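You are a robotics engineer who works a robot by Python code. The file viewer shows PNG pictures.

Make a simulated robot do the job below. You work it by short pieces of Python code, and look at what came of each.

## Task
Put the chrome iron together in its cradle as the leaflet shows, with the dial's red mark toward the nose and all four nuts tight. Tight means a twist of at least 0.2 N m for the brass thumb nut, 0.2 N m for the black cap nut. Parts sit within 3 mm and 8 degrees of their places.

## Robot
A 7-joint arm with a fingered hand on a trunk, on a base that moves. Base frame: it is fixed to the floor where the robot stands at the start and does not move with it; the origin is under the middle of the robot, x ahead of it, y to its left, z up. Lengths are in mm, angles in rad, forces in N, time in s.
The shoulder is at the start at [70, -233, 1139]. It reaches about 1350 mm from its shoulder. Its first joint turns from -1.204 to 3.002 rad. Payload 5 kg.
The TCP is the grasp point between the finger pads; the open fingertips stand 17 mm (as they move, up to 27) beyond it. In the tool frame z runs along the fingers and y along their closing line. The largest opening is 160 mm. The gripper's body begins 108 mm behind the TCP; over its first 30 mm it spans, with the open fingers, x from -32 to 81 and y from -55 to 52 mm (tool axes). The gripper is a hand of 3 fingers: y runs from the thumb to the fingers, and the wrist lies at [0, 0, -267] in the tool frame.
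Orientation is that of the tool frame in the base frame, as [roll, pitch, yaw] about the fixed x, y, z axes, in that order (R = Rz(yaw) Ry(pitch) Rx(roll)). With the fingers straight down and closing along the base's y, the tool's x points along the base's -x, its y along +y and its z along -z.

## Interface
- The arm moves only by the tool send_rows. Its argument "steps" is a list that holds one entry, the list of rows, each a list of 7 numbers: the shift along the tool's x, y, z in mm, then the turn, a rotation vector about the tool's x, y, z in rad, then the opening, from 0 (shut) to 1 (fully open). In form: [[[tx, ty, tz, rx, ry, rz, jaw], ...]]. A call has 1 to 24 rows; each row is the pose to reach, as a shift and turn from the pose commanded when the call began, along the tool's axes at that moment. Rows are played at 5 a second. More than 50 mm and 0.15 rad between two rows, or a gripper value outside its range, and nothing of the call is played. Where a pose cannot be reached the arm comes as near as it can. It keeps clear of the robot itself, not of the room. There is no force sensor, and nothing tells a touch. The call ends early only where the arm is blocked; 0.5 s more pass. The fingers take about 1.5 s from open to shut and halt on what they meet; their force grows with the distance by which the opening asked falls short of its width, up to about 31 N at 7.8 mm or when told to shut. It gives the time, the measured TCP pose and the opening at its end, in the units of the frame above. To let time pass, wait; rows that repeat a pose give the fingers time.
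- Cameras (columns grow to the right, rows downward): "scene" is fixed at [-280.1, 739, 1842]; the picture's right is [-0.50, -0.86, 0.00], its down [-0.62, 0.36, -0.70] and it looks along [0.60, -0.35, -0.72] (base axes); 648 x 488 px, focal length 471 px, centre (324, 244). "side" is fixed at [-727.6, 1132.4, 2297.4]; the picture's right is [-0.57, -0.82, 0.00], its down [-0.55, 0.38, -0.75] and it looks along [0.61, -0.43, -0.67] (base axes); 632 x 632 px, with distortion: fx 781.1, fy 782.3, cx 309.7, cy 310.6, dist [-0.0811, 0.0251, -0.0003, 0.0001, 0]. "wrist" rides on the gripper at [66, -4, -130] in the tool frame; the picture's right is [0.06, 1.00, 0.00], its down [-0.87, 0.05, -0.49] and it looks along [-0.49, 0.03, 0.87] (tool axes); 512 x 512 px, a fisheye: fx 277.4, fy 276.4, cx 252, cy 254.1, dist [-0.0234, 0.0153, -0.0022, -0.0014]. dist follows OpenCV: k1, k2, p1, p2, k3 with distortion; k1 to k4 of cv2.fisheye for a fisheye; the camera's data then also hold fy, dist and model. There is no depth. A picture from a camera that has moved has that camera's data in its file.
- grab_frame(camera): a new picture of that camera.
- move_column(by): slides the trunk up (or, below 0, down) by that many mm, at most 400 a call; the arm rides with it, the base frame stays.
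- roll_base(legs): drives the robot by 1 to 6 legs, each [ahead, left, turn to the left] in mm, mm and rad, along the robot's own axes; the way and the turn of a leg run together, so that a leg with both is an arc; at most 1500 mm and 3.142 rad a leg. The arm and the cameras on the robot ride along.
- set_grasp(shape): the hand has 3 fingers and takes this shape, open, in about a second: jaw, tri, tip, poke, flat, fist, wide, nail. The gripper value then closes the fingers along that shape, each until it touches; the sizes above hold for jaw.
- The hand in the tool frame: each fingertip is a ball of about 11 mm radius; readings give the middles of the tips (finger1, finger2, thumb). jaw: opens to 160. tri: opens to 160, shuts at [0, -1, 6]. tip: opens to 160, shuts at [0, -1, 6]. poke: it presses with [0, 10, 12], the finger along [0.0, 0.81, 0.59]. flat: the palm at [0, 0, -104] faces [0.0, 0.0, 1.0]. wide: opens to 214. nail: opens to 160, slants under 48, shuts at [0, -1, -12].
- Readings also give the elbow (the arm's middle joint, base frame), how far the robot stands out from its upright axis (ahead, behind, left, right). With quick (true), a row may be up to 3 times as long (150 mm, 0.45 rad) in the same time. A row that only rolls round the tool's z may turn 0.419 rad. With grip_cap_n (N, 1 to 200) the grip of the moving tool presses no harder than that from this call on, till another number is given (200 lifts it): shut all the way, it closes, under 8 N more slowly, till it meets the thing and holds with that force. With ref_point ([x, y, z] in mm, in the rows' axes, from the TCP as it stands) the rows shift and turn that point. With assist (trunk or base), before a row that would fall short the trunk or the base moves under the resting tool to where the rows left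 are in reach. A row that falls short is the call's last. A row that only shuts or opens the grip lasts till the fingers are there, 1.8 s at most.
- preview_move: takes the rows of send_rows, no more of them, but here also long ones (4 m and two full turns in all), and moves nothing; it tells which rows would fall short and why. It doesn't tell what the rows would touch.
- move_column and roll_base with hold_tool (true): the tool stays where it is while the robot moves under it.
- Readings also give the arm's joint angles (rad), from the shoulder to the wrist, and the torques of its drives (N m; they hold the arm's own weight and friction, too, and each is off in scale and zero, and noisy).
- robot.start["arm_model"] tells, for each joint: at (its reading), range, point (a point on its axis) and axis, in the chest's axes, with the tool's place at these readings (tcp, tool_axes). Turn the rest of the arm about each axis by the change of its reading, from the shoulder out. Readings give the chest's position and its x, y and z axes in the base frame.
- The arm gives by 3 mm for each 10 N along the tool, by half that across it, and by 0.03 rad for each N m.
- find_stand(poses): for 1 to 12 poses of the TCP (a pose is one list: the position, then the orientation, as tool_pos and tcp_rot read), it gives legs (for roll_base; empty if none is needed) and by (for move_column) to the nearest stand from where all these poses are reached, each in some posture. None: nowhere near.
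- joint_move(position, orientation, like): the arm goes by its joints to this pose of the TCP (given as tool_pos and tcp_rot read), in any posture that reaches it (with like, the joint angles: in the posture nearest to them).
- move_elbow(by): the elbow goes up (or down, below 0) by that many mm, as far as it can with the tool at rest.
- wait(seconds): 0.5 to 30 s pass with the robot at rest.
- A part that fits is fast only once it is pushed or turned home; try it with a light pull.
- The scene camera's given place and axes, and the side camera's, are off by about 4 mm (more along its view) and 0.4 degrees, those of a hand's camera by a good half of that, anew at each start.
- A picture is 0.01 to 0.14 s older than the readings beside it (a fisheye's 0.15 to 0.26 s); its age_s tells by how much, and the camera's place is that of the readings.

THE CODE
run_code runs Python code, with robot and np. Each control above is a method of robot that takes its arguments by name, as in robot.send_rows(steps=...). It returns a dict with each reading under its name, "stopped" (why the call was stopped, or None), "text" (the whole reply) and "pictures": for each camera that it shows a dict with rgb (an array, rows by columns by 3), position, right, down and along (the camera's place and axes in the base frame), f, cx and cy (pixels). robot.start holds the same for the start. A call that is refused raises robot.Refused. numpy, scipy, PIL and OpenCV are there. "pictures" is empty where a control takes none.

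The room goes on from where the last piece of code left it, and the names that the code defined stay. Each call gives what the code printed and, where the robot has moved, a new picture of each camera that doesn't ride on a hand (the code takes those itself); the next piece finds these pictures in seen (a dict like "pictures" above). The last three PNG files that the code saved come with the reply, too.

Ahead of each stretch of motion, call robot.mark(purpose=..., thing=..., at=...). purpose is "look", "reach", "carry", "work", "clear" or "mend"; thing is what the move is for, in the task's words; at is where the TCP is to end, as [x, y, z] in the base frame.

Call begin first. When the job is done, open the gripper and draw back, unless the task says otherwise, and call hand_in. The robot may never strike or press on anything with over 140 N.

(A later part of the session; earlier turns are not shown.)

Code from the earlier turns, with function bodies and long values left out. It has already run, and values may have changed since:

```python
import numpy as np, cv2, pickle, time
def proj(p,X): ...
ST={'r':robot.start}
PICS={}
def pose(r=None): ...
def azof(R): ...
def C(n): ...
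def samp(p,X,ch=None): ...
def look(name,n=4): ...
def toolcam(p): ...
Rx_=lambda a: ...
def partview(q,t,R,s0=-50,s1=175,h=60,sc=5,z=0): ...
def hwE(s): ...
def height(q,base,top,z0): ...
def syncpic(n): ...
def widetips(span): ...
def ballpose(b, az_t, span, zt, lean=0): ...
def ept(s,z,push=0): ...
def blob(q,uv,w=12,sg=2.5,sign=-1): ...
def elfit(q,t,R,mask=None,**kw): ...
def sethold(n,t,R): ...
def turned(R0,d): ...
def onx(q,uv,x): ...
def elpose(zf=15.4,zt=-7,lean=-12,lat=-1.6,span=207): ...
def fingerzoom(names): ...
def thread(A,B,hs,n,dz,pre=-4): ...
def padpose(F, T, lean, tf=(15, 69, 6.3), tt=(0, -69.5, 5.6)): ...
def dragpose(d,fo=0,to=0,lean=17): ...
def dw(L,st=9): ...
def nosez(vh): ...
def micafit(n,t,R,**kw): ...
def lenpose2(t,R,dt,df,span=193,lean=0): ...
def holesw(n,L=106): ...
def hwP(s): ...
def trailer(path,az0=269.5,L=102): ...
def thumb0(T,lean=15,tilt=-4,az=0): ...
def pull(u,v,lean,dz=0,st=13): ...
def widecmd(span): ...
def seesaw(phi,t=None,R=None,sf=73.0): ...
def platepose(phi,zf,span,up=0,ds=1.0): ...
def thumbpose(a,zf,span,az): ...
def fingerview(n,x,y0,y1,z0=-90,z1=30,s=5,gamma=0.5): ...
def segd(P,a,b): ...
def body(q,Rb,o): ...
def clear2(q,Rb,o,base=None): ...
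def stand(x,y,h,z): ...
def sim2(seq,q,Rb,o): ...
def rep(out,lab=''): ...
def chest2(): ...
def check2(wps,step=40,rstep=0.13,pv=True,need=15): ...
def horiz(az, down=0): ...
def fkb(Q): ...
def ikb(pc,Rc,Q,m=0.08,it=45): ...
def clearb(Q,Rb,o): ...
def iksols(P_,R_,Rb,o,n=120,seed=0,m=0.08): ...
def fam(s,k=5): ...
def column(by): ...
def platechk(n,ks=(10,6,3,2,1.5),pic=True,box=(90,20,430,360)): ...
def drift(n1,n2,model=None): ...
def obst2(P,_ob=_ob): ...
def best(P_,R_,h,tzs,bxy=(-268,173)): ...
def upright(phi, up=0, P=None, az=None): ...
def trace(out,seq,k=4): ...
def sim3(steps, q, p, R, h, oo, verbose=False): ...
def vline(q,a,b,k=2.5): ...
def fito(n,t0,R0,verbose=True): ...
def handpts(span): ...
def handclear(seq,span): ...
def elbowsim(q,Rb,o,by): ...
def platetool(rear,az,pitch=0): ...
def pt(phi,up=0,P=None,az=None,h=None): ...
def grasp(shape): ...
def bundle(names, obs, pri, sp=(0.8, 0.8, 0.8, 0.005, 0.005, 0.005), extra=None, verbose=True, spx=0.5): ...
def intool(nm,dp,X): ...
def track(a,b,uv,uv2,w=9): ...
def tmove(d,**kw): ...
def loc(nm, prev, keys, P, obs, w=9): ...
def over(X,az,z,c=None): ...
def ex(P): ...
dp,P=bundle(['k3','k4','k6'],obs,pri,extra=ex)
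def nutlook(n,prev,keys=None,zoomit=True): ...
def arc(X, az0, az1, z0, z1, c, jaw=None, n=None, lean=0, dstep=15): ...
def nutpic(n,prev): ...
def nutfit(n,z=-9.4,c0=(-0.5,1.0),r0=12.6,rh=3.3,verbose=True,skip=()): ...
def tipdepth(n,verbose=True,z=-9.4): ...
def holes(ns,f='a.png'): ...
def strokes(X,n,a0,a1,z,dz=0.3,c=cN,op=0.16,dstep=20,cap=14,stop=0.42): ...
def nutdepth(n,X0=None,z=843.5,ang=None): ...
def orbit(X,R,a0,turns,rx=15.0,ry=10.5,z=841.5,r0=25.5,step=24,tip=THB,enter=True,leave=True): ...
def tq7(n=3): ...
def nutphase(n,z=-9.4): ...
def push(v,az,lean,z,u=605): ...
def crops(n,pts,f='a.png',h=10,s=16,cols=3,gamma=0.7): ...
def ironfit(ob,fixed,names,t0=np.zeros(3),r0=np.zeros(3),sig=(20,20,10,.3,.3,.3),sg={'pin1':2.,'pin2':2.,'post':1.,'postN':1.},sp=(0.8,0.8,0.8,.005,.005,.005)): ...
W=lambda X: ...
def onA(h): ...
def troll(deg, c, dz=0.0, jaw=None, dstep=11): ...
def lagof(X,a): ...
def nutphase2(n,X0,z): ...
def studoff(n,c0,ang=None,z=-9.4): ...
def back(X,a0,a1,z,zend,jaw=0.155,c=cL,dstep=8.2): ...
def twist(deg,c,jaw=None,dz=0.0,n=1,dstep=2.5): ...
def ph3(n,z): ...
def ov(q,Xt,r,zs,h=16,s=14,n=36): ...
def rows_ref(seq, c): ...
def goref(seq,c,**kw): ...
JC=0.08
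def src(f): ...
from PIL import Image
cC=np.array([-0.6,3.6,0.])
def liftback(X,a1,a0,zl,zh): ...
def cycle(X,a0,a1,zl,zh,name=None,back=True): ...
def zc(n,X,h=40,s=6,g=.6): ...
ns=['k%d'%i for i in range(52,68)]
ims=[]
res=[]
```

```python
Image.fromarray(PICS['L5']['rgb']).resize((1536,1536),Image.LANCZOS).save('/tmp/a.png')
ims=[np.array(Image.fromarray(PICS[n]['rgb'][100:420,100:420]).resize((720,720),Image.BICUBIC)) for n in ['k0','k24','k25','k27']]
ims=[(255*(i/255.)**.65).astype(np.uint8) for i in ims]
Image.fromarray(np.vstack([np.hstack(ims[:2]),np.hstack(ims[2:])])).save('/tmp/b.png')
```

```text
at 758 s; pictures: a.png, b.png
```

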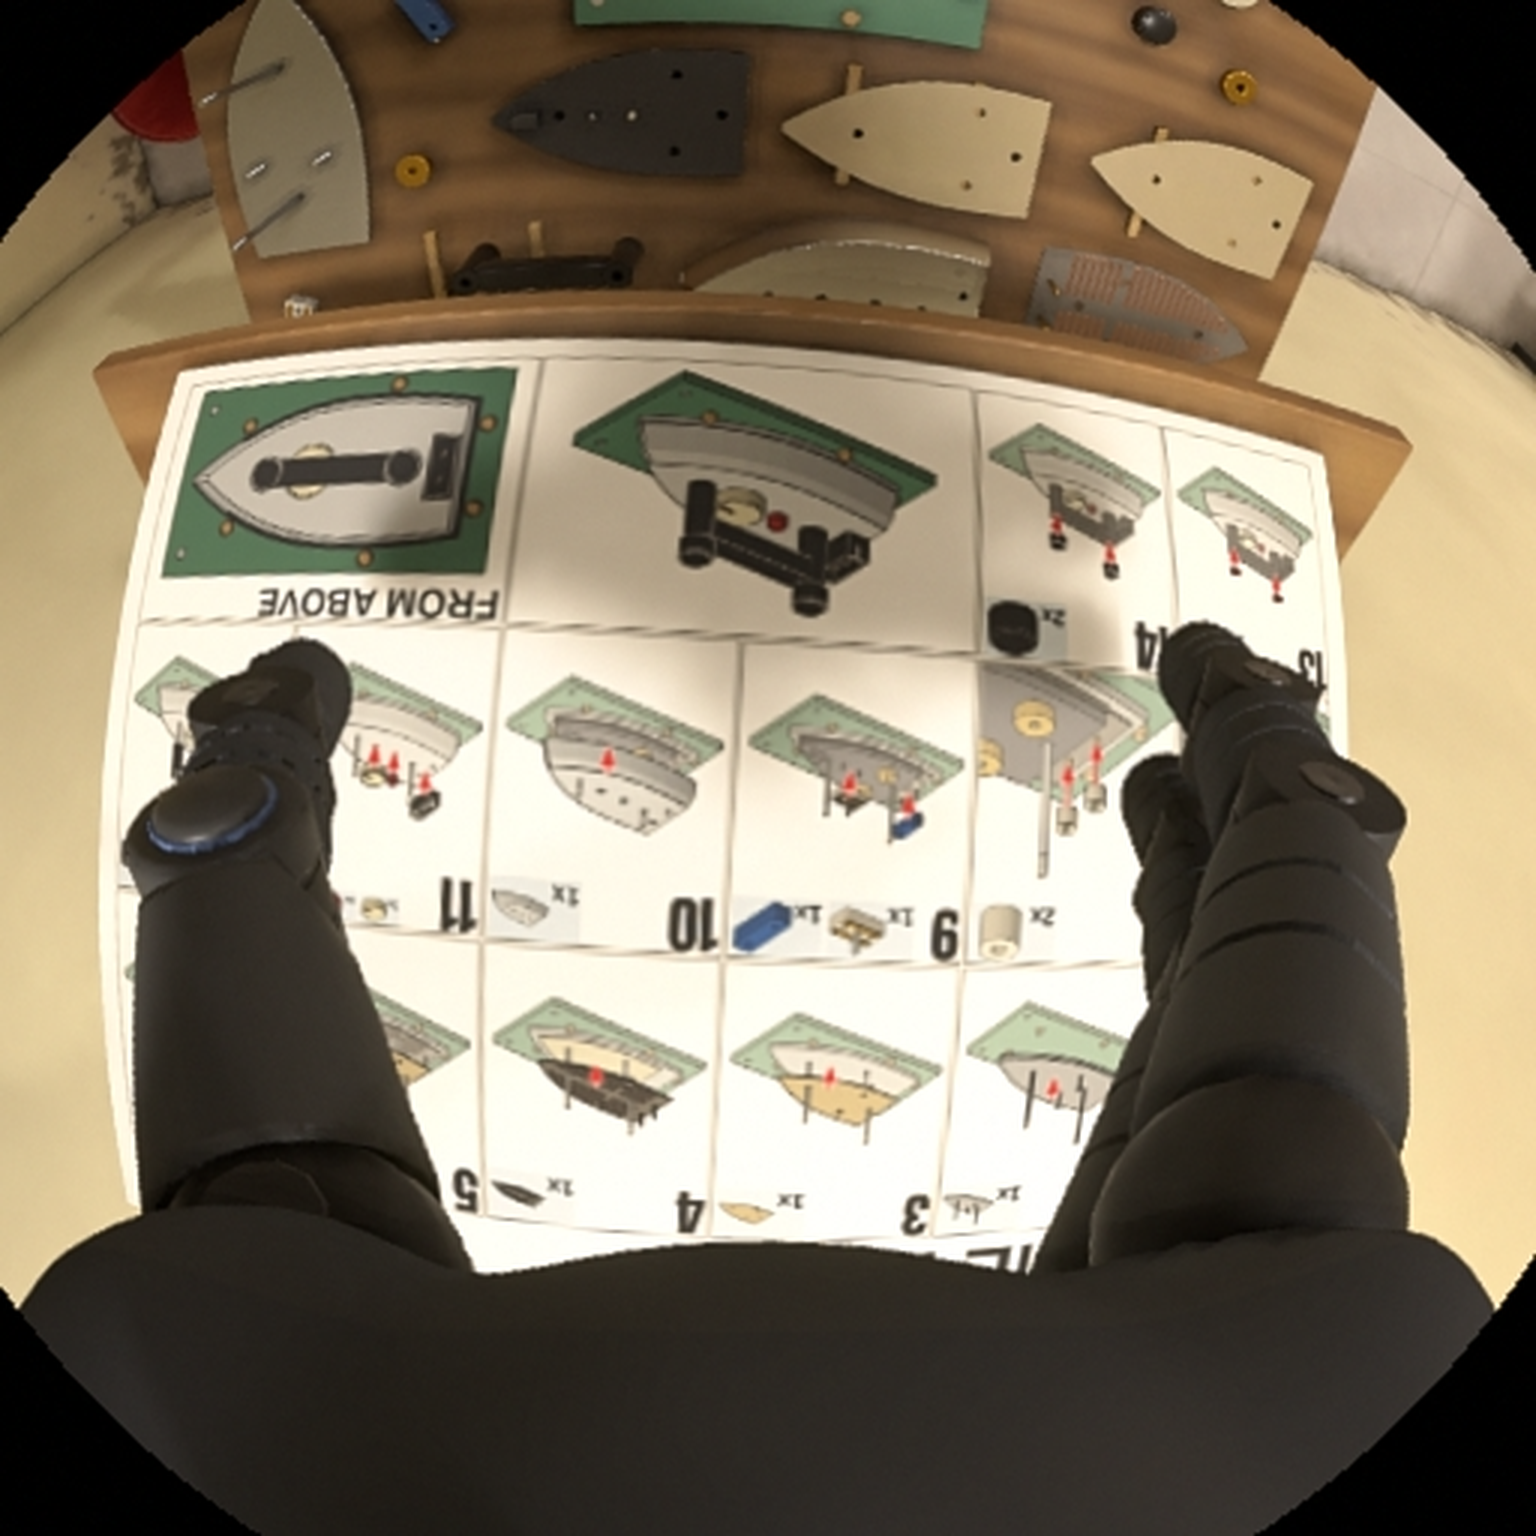

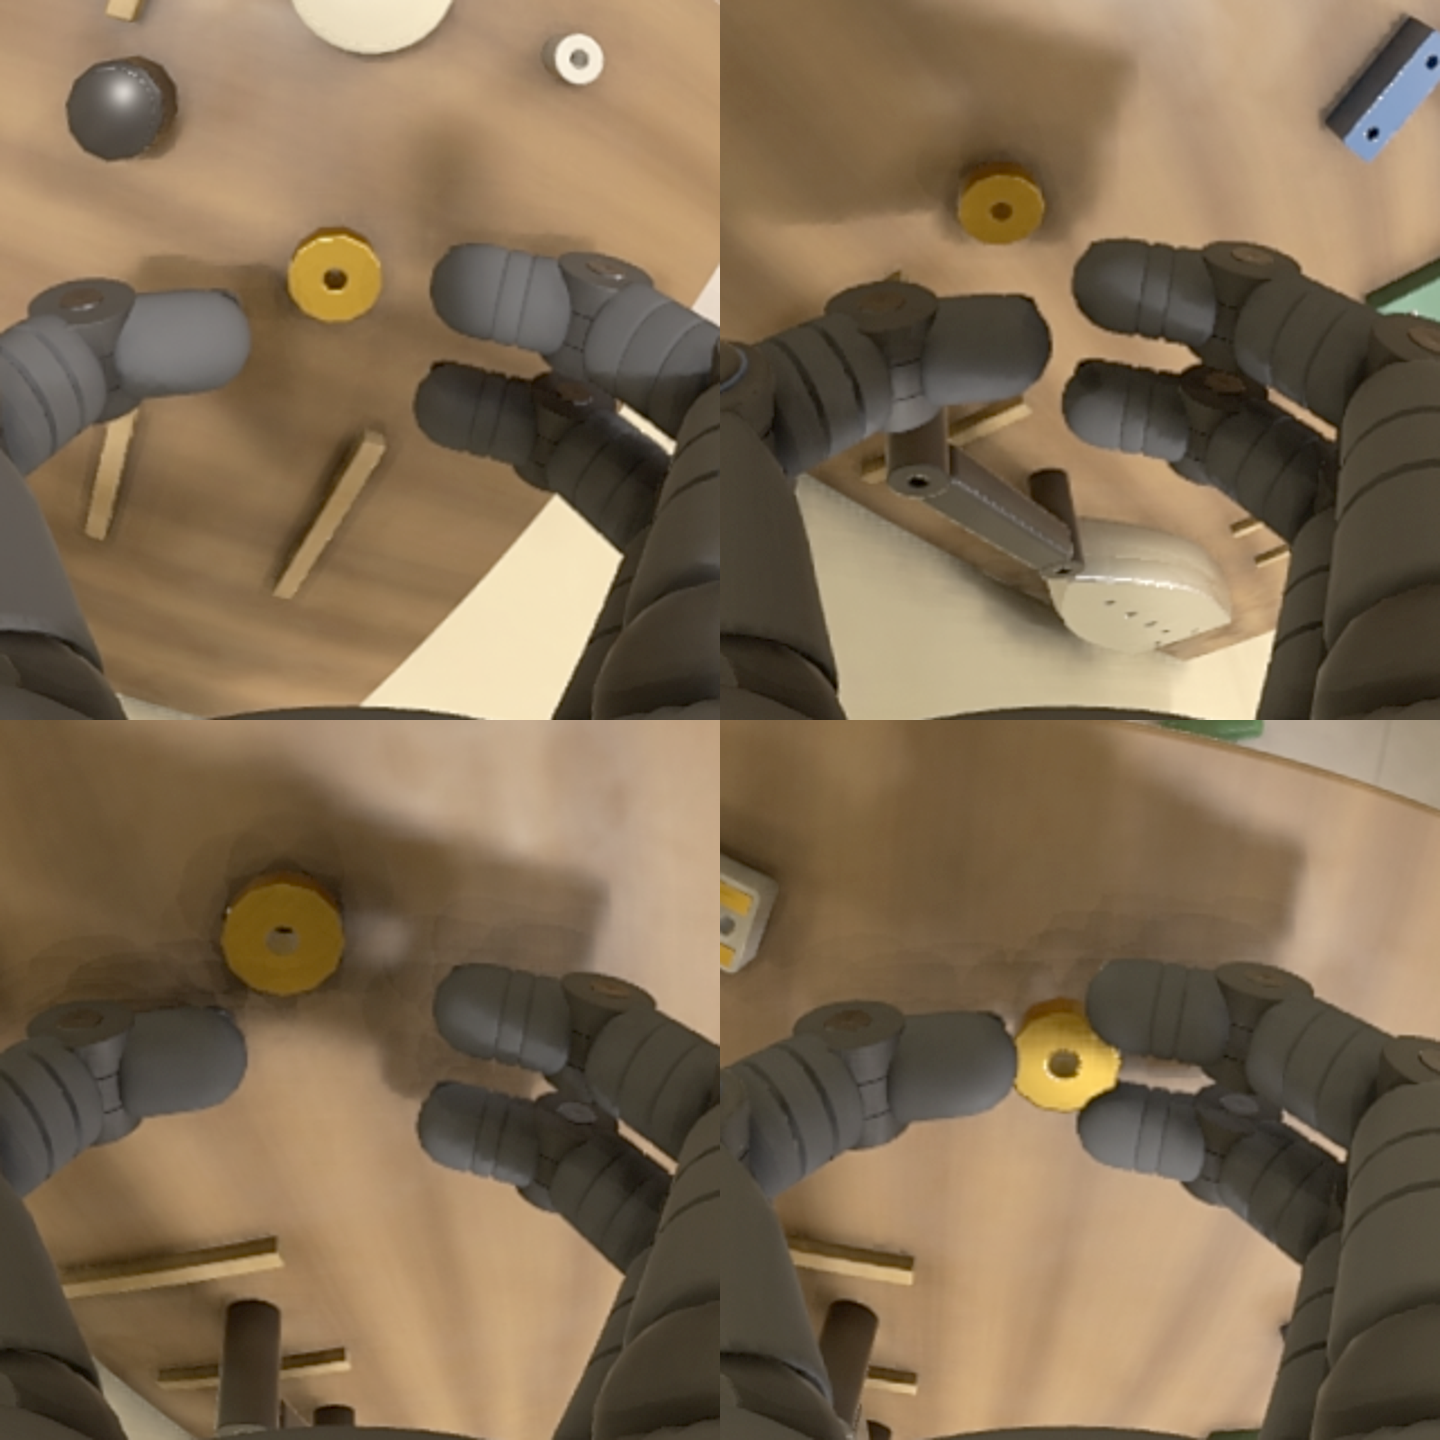

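```python
im=PICS['L5']['rgb'][212:300,318:400]
a=Image.fromarray(im).resize((82*14,88*14),Image.LANCZOS).rotate(180)
a=np.array(a).astype(float); a=np.clip((a-60)/195,0,1)**1.3*255
Image.fromarray(a.astype(np.uint8)).save('/tmp/a.png')
ims=[np.array(Image.fromarray(PICS[n]['rgb']).resize((768,768),Image.LANCZOS).rotate(180)) for n in ['L4','L6','L7','r0']]
Image.fromarray(np.vstack([np.hstack(ims[:2]),np.hstack(ims[2:])])).save('/tmp/b.png')
```

```text
at 758 s; pictures: a.png, b.png
```

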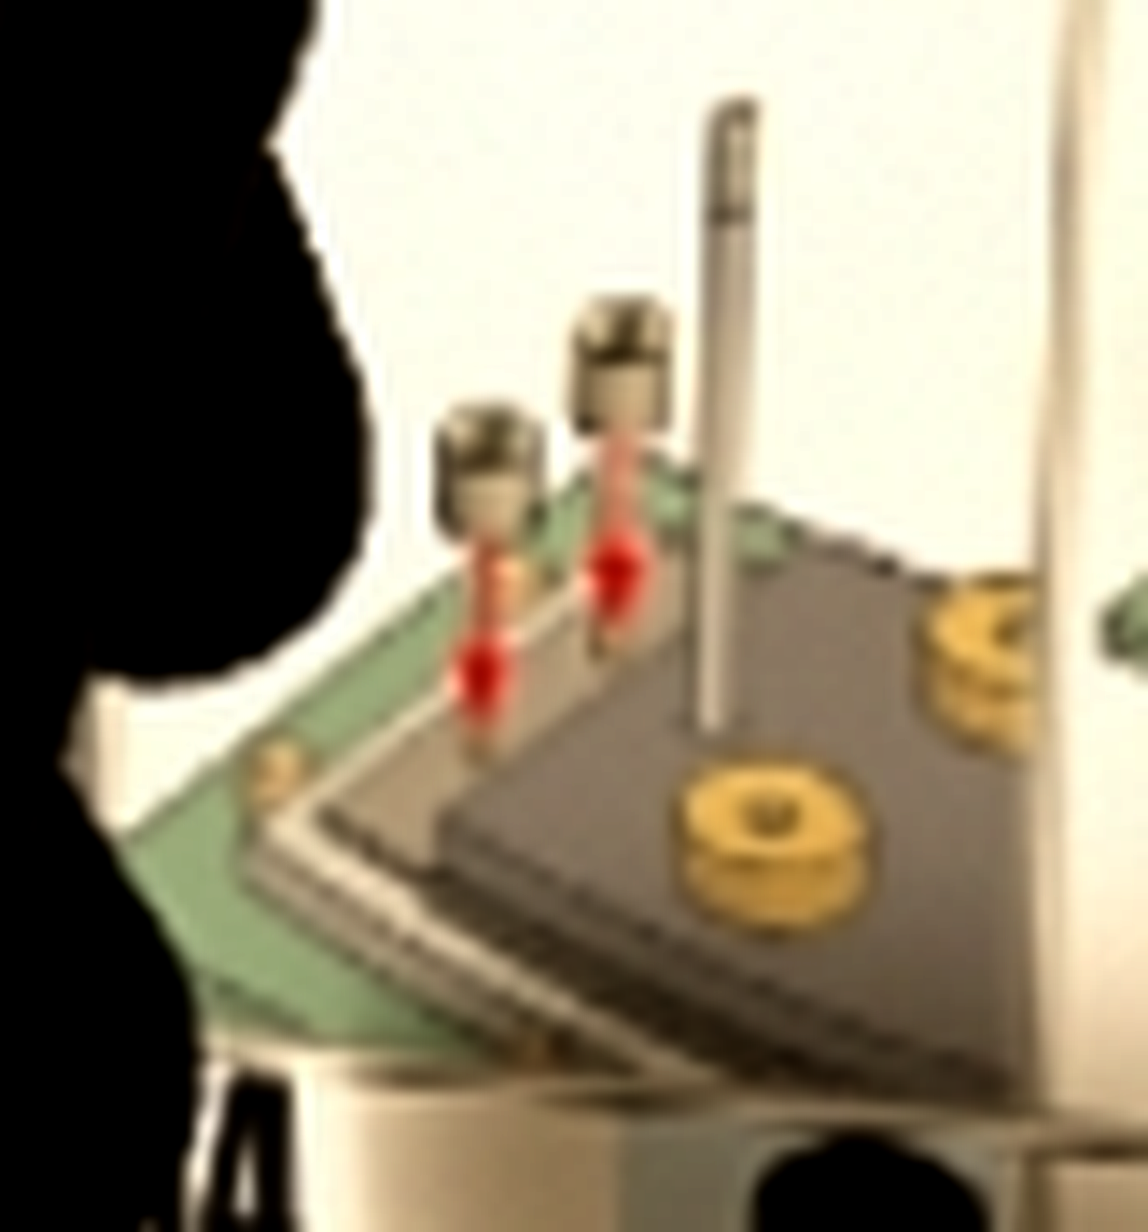

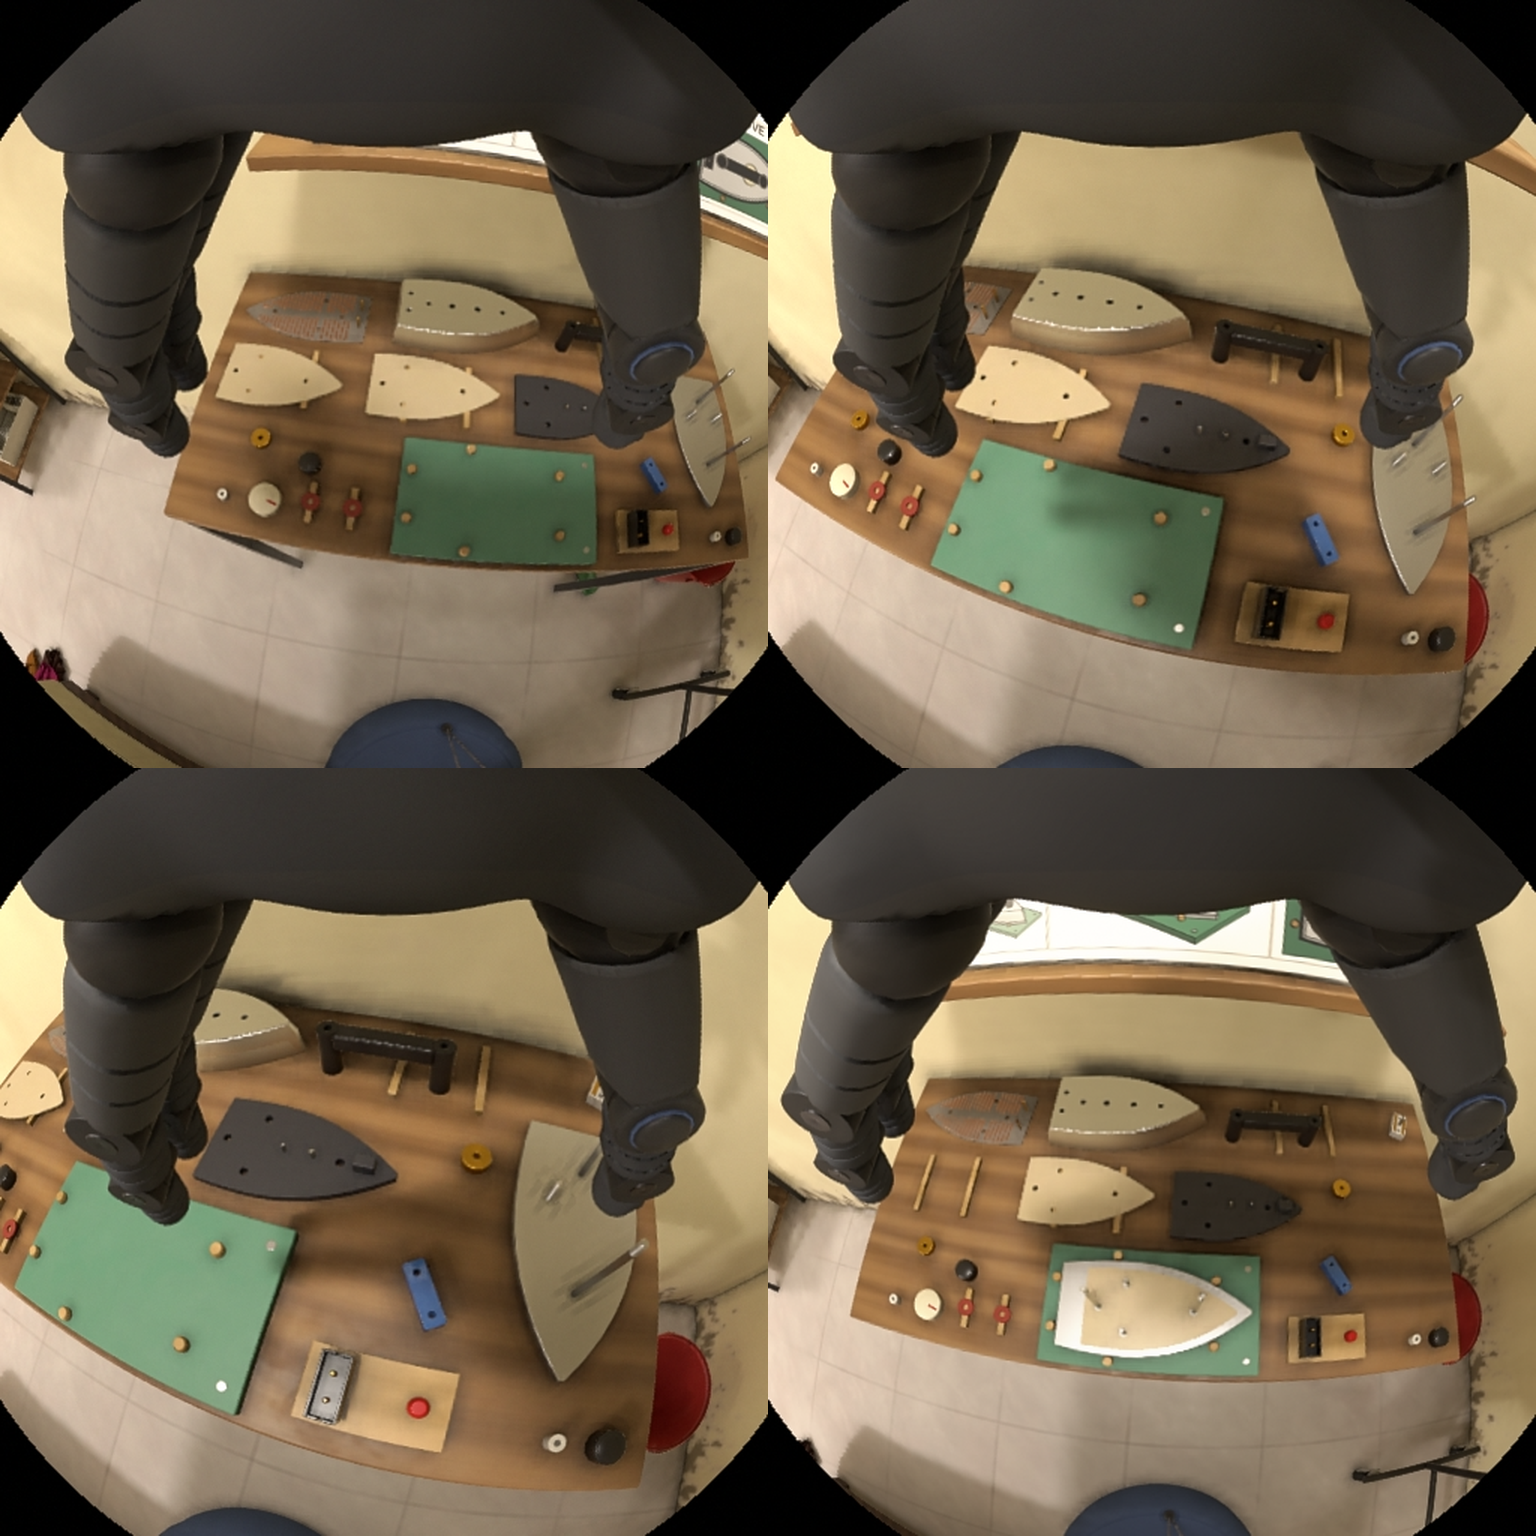

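```python
ims=[]
for n,c in [('k66',(456.59,251.29)),('k67',(456.7,249.0)),('k68',(456.38,253.0)),('k69',(456.43,251.31)),('k70',(456.72,249.51)),('k74',(457.08,249.25))]:
    q=C(n); s=16; g=np.arange(-15,15,1/s); U_,V_=np.meshgrid(g,-g); X=np.stack([c[0]+U_,c[1]+V_,841.5+0*U_],-1)
    o=samp(q,X); o=np.ascontiguousarray((255*(np.clip(o,0,255)/255.)**.55).astype(np.uint8))
    for k in range(12):
        a=np.radians(29+30*k); 
        p0=(int((15+13.3*np.cos(a))*s),int((15-13.3*np.sin(a))*s)); p1=(int((15+14.8*np.cos(a))*s),int((15-14.8*np.sin(a))*s)); cv2.line(o,p0,p1,(255,0,255),1)
    cv2.putText(o,n,(5,20),0,0.7,(255,255,0),2); ims.append(o)
Image.fromarray(np.vstack([np.hstack(ims[:3]),np.hstack(ims[3:])])).save('/tmp/a.png')
```

```text
at 758 s; pictures: a.png
```

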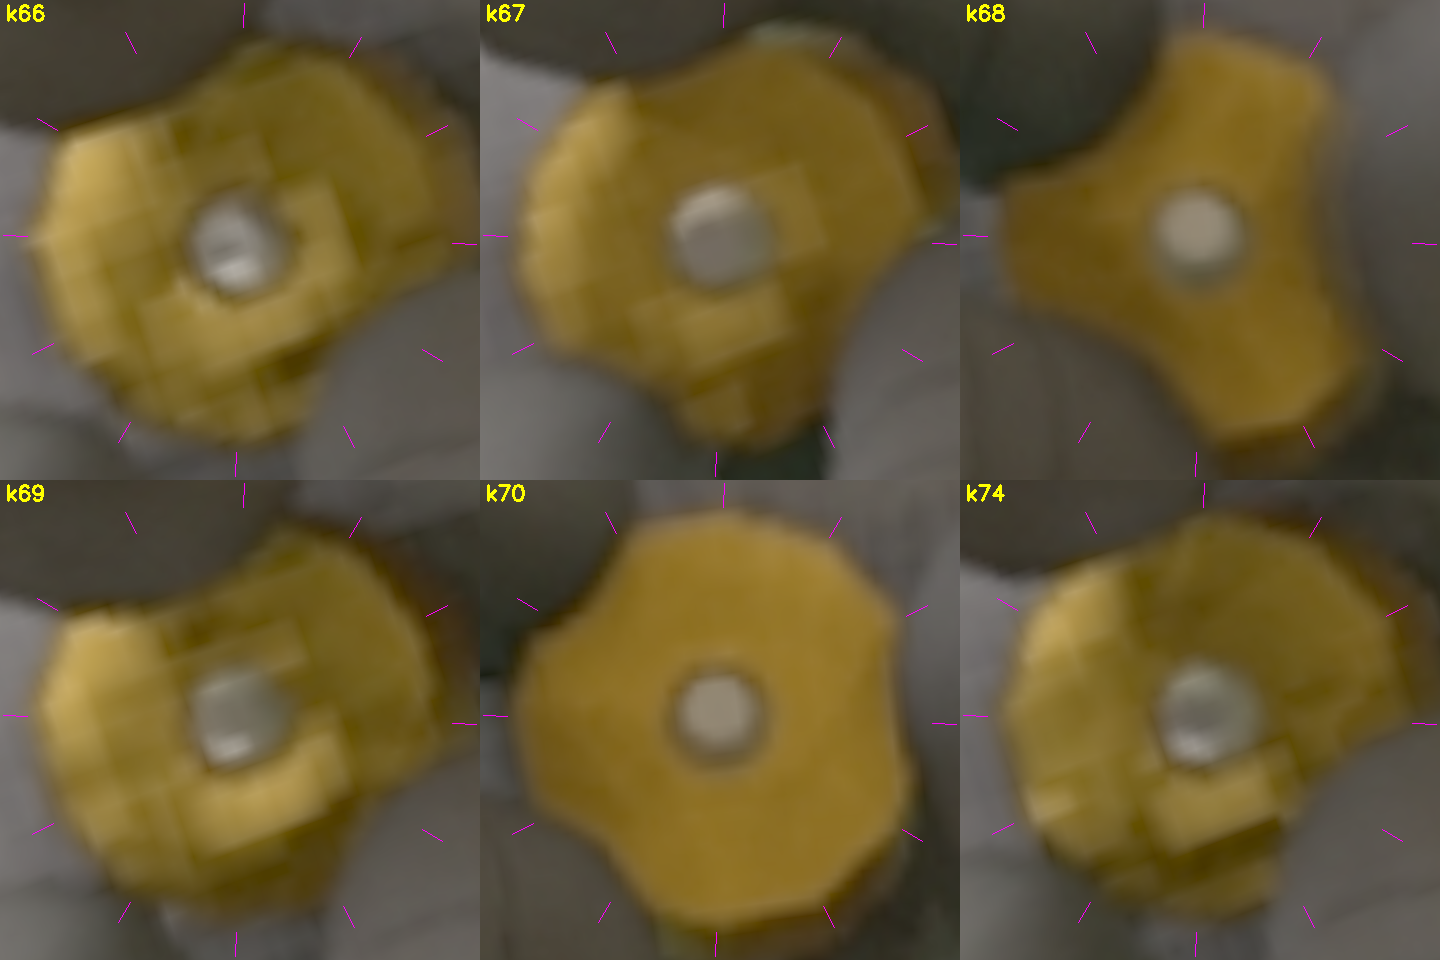

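```python
XA=np.array([454.9,250.6])
r=goref(arc(XA,376,376,860,846,cC,jaw=JC,n=2),cC)
ims=[]
def shot(n):
    look(n,2); r=ST['r']; p,R=pose()
    print('--',n,p.round(1),'j7',r['joint torques'][6],r['fingertips'],r['opening'])
    ph3(n,p[2]-841.3)
    im=np.array(Image.fromarray(PICS[n]['rgb'][195:285,210:300]).resize((450,450),Image.BICUBIC)); im=np.ascontiguousarray((255*(im/255.)**.55).astype(np.uint8)); cv2.putText(im,n,(5,20),0,0.7,(255,255,0),2); return im
ims.append(shot('k75'))
a=376
for i,b in enumerate([354,341,319]):
    r=goref(arc(XA,a,b,846,846,cC,jaw=JC,dstep=11),cC); a=b; print('j7 at end',r['joint torques'][6])
    ims.append(shot('k%d'%(76+i)))
Image.fromarray(np.vstack([np.hstack(ims[:2]),np.hstack(ims[2:])])).save('/tmp/a.png')
```

```text
-- k75 [455.8 253.3 851.6] j7 0.01 [[15.2, 17.6, 6.3], [-15.5, 17.0, 6.3], [0.4, -18.5, 3.9]] 14.4
[-0.66  3.92 10.3 ] 12.567105661410263
k75 az 16.0 centre [-0.68  3.92] apothem 12.45 vertex in tool 7.0 world 9.0 res 0.08 92
j7 at end -0.04
-- k76 [458.7 252.4 850.6] j7 0.04 [[14.9, 16.5, 6.2], [-14.9, 16.3, 6.8], [-0.3, -19.3, 3.6]] 14.6
[-0.83  3.51  9.3 ] 12.555717433181051
k76 az 354.0 centre [-0.86  3.58] apothem 12.45 vertex in tool 7.5 world 16.5 res 0.06 92
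j7 at end 0.14
-- k77 [458.3 252.4 850.3] j7 0.23 [[14.9, 16.5, 6.2], [-14.4, 18.0, 6.3], [0.0, -18.9, 5.1]] 14.8
[-0.74  3.54  9.  ] 12.560437257263768
k77 az 340.9 centre [-0.71  3.51] apothem 12.42 vertex in tool 29.0 world 11.9 res 0.06 96
j7 at end 0.09
-- k78 [459.6 251.9 850.6] j7 0.26 [[14.3, 16.8, 6.5], [-14.4, 18.0, 6.3], [0.0, -18.9, 5.1]] 14.6
[-1.08  3.54  9.3 ] 12.559450921293752
k78 az 318.8 centre [-1.04  3.52] apothem 12.41 vertex in tool 18.6 world 0.2 res 0.07 96
at 765 s; pictures: scene, side, a.png
```

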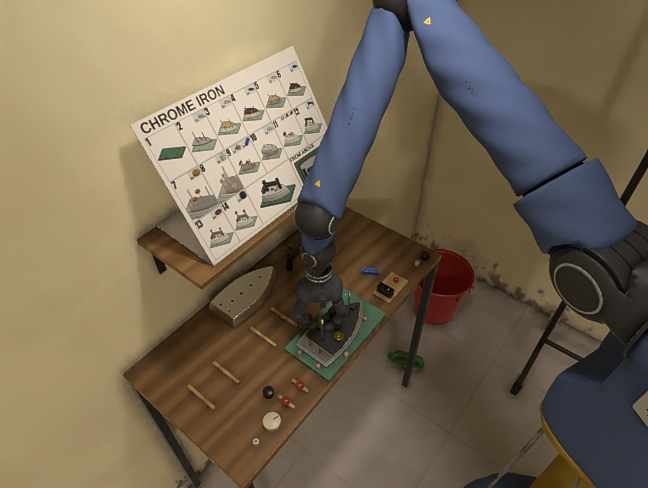

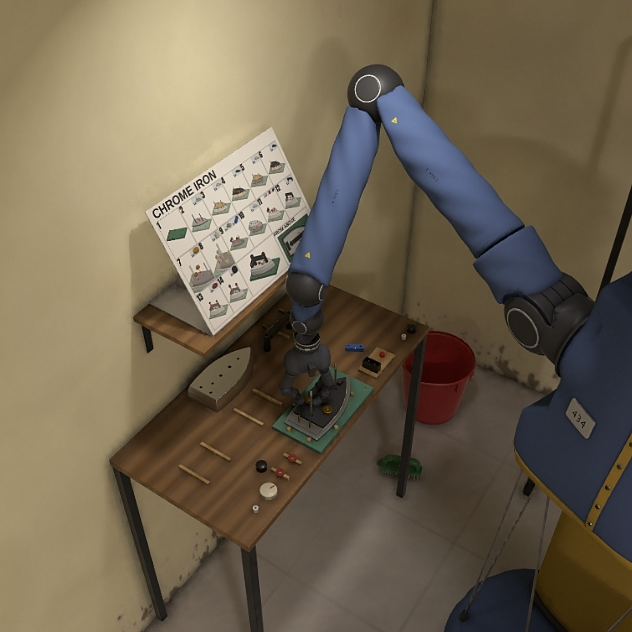

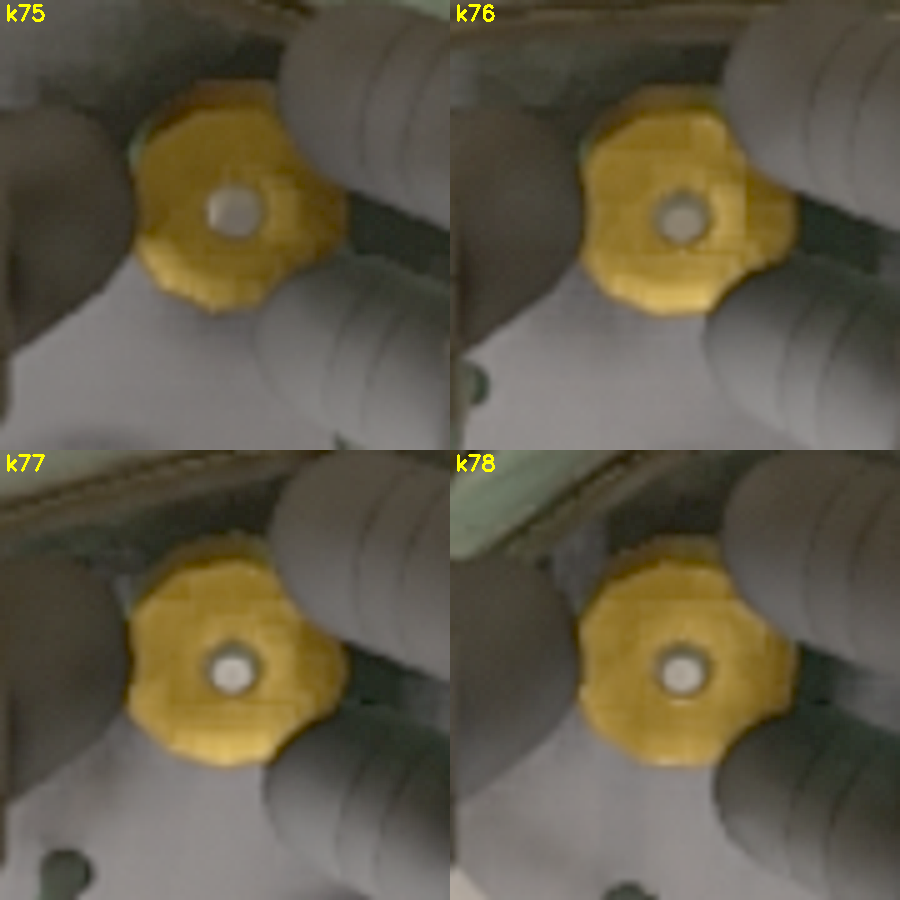

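```python
ims=[]
for i,b in enumerate([308,297,286,275]):
    r=goref(arc(XA,a,b,846,846,cC,jaw=JC,dstep=11),cC); a=b; print('j7 at end',r['joint torques'][6])
    ims.append(shot('k%d'%(79+i)))
Image.fromarray(np.vstack([np.hstack(ims[:2]),np.hstack(ims[2:])])).save('/tmp/a.png')
```

```text
j7 at end -0.08
-- k79 [459.4 251.1 849.5] j7 0.03 [[14.3, 16.8, 6.5], [-14.4, 18.0, 6.3], [0.0, -18.9, 5.1]] 14.4
[-0.44  3.73  8.2 ] 12.505658726680254
k79 az 307.9 centre [-0.42  3.73] apothem 12.39 vertex in tool 16.9 world 21.0 res 0.08 92
j7 at end 0.15
-- k80 [458.7 250.8 849.5] j7 0.18 [[14.3, 16.8, 6.5], [-14.8, 17.8, 6.3], [0.1, -19.4, 6.1]] 14.6
[-0.6   2.43  8.2 ] 12.5455826425864
k80 az 296.9 centre [-0.59  2.47] apothem 12.43 vertex in tool 15.1 world 11.8 res 0.06 101
j7 at end -0.01
-- k81 [460.  251.1 849.9] j7 0.23 [[14.3, 16.8, 6.5], [-15.6, 18.3, 6.6], [0.5, -20.9, 5.8]] 15.1
[-1.22  2.84  8.6 ] 12.677833862405167
k81 az 285.9 centre [-1.25  2.81] apothem 12.52 vertex in tool 5.5 world 10.4 res 0.06 100
j7 at end 0.09
-- k82 [460.  250.6 849.8] j7 0.04 [[14.3, 16.8, 6.5], [-14.7, 16.8, 5.9], [0.4, -20.0, 5.0]] 14.7
[-0.56  2.92  8.5 ] 12.68071753415864
k82 az 274.6 centre [-0.58  2.87] apothem 12.53 vertex in tool 5.5 world 29.1 res 0.06 98
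at 775 s; pictures: scene, side, a.png
```

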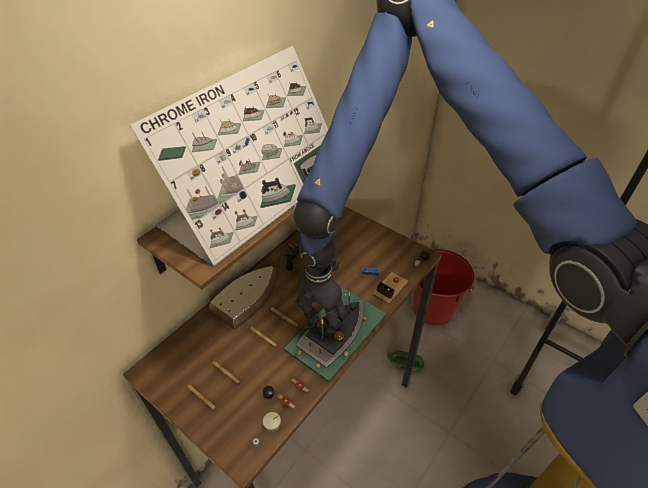

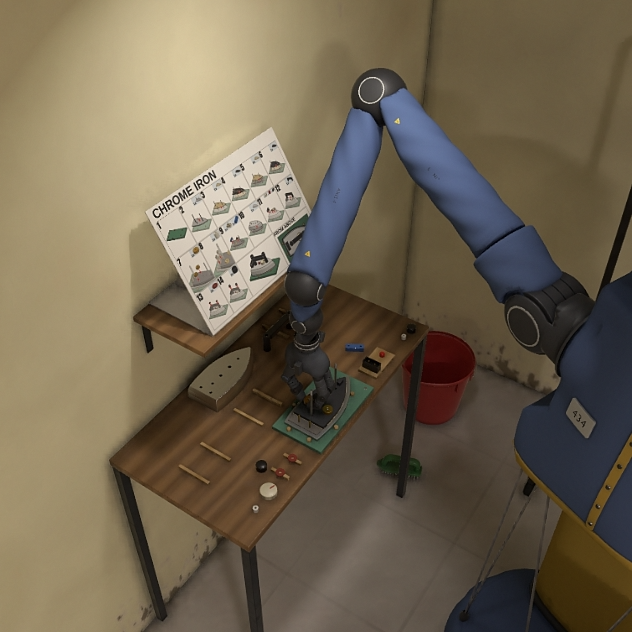

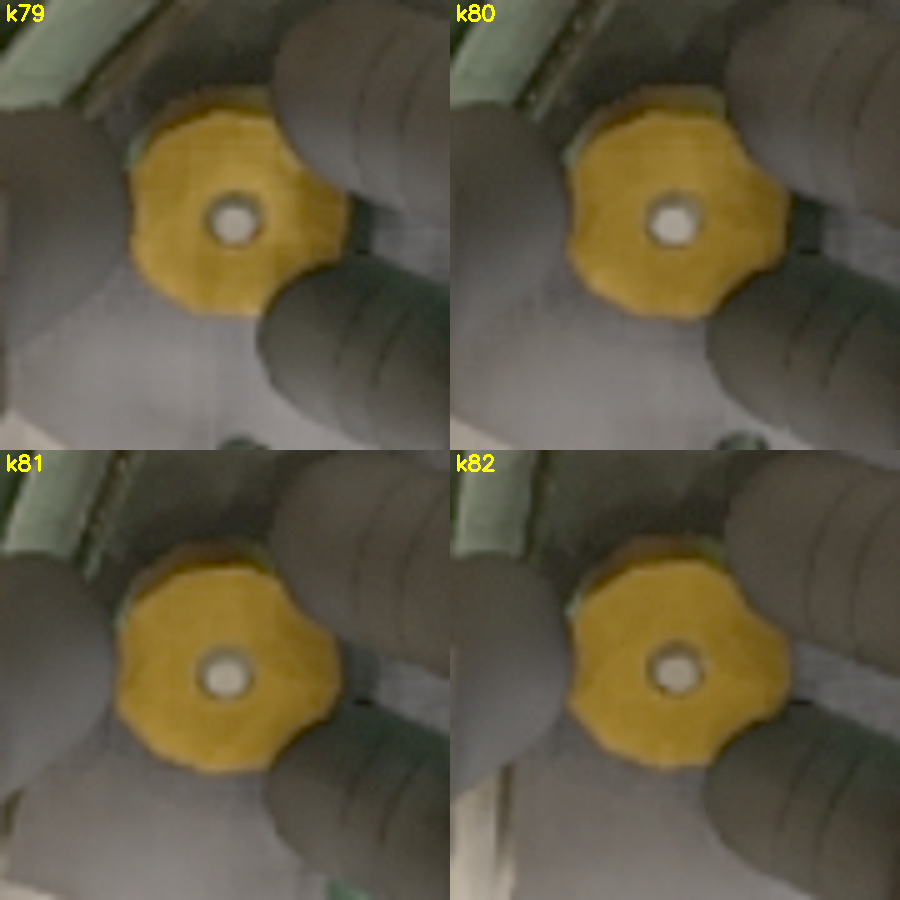

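```python
os_=[]
for n,c in [('k56',(-.4,1.2)),('k62',(-1,4)),('k70',(-.7,2.5)),('k73',(-.6,2.8)),('k80',(-.6,2.5)),('k82',(-.6,2.9))]:
    z=9.5 if n>'k63' else (-8.5 if n=='k56' else 5.5)
    os_.append(studoff(n,c,ang=list(range(-55,20,5))+list(range(165,240,5))+[85,90,95],z=z))
Image.fromarray(np.vstack([np.hstack(os_[:3]),np.hstack(os_[3:])])).save('/tmp/a.png')
ns=['k%d'%i for i in range(4,40)]
ims=[]
for n in ns:
    q=C(n); best=None
    nm='A' if int(n[1:])<24 else 'B'
    try:
        im=zc(n,np.r_[P[nm][:2],842],h=40,s=3)[0]
    except Exception as e: im=np.zeros((240,240,3),np.uint8)
    cv2.putText(im,n,(5,20),0,0.7,(255,255,0),2); ims.append(im)
Image.fromarray(np.vstack([np.hstack(ims[i:i+6]) for i in range(0,36,6)])).save('/tmp/b.png')
```

```text
k56 nut [-2.91  0.88] r 12.62 disc [-0.68  0.09] r 2.04
k62 nut [-1.79  4.76] r 12.56 disc [-0.59  0.65] r 2.32
k70 nut [-0.69  2.49] r 12.75 disc [-0.64  0.08] r 2.08
k73 nut [-0.63  2.76] r 12.78 disc [-0.67  0.09] r 2.07
k80 nut [-1.24  2.48] r 12.66 disc [-0.83  0.23] r 2.14
k82 nut [-1.05  2.96] r 12.77 disc [-0.8   0.04] r 2.08
at 775 s; pictures: a.png, b.png
```

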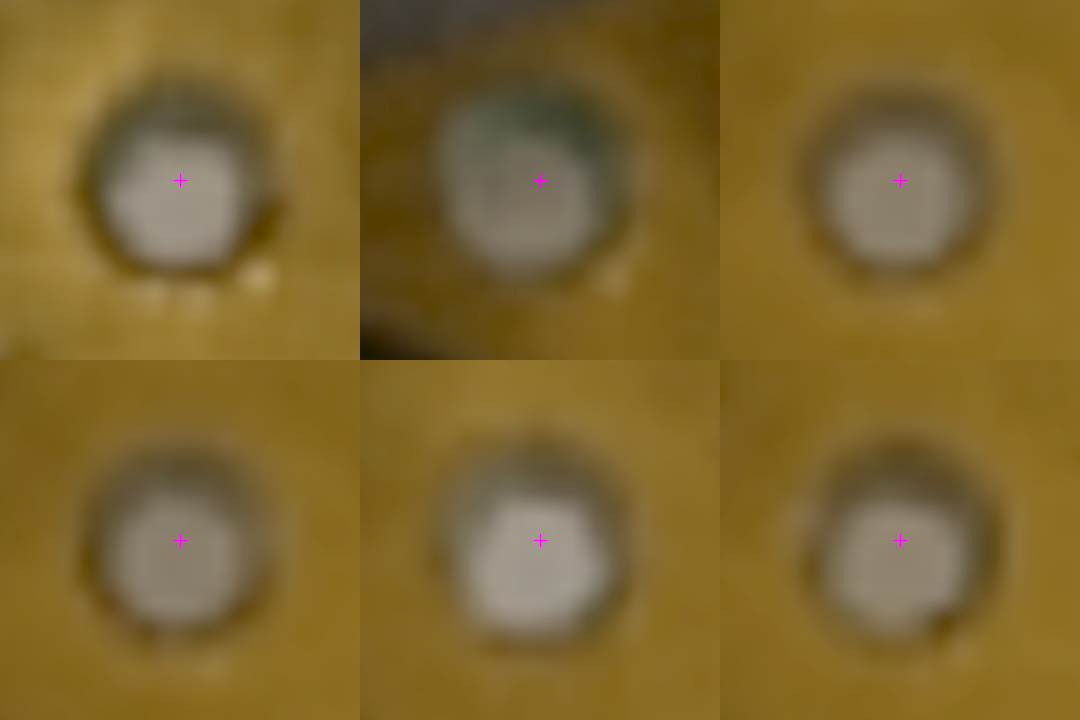

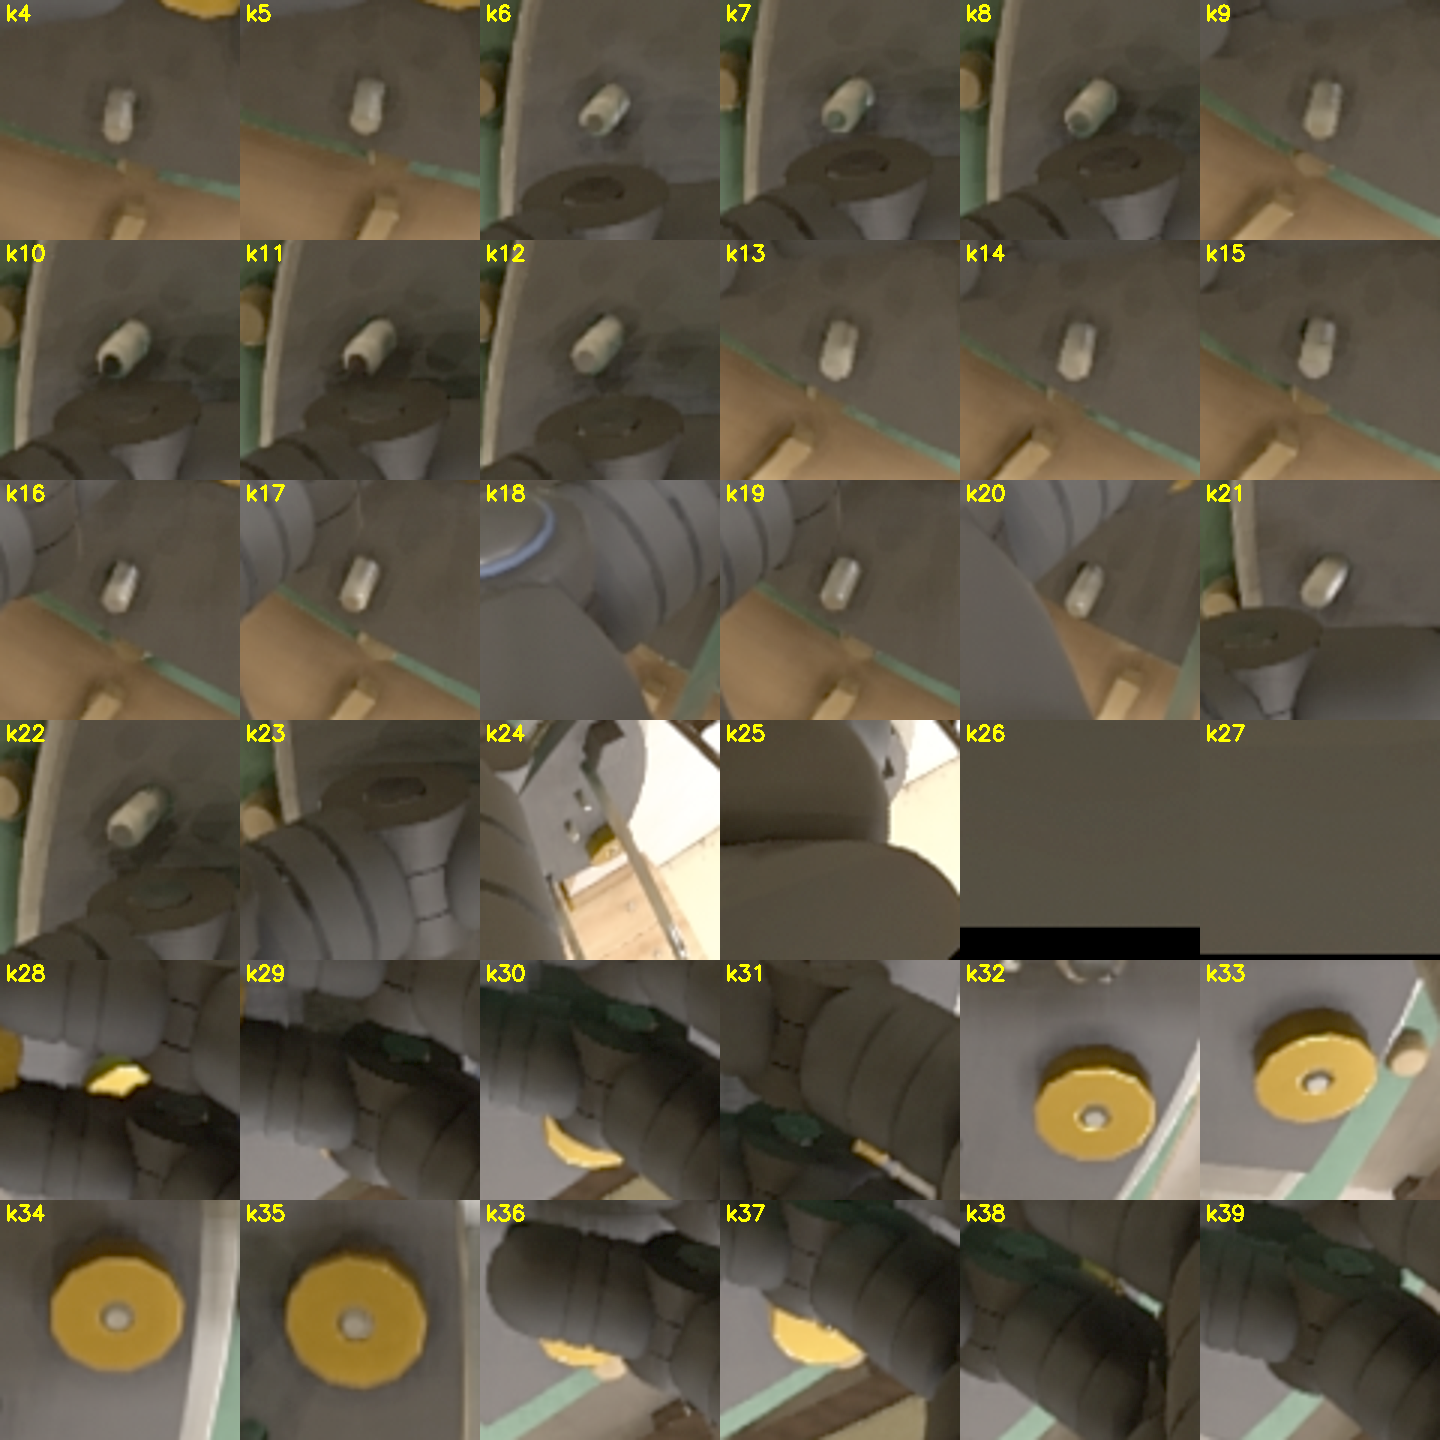

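```python
def ring(im,q,off,X,r,col):
    x0,y0,s=off; a=np.linspace(0,2*np.pi,60); pts=np.array([np.ravel(proj(q,np.array(X,float)+r*np.array([np.cos(t),np.sin(t),0]))) for t in a])
    cv2.polylines(im,[np.round(((pts-[x0,y0])+0.5)*s*8).astype(np.int32)],True,col,1,cv2.LINE_AA,3)
ims=[]
for n in ['k10','k11','k14','k15','k16','k22']:
    q=C(n); im,off=zc(n,np.r_[P['A'][:2],837],h=20,s=12); 
    ims.append(im)
Image.fromarray(np.vstack([np.hstack(ims[:3]),np.hstack(ims[3:])])).save('/tmp/a.png')
for n in ['k10','k11','k14','k15','k16','k22']:
    q=C(n); a=np.ravel(proj(q,np.r_[P['A'][:2],843.2])); b=np.ravel(proj(q,np.r_[P['A'][:2],833.2])); c=np.ravel(proj(q,np.r_[P['A'][:2],837]))
    o=np.round(c)-20; print(n,'top',((a-o+.5)*12).round(0),'per 10 mm',((b-a)*12).round(0), 'px/mm',round(12*277/np.linalg.norm(q['position']-P['A']),1))
```

```text
k10 top [195. 297.] per 10 mm [ 74. -86.] px/mm 23.5
k11 top [200. 305.] per 10 mm [ 79. -88.] px/mm 23.9
k14 top [229. 327.] per 10 mm [  30. -126.] px/mm 19.8
k15 top [225. 322.] per 10 mm [  29. -125.] px/mm 19.6
k16 top [217. 304.] per 10 mm [ 40. -99.] px/mm 17.2
k22 top [194. 296.] per 10 mm [ 80. -87.] px/mm 24.1
at 775 s; pictures: a.png
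```

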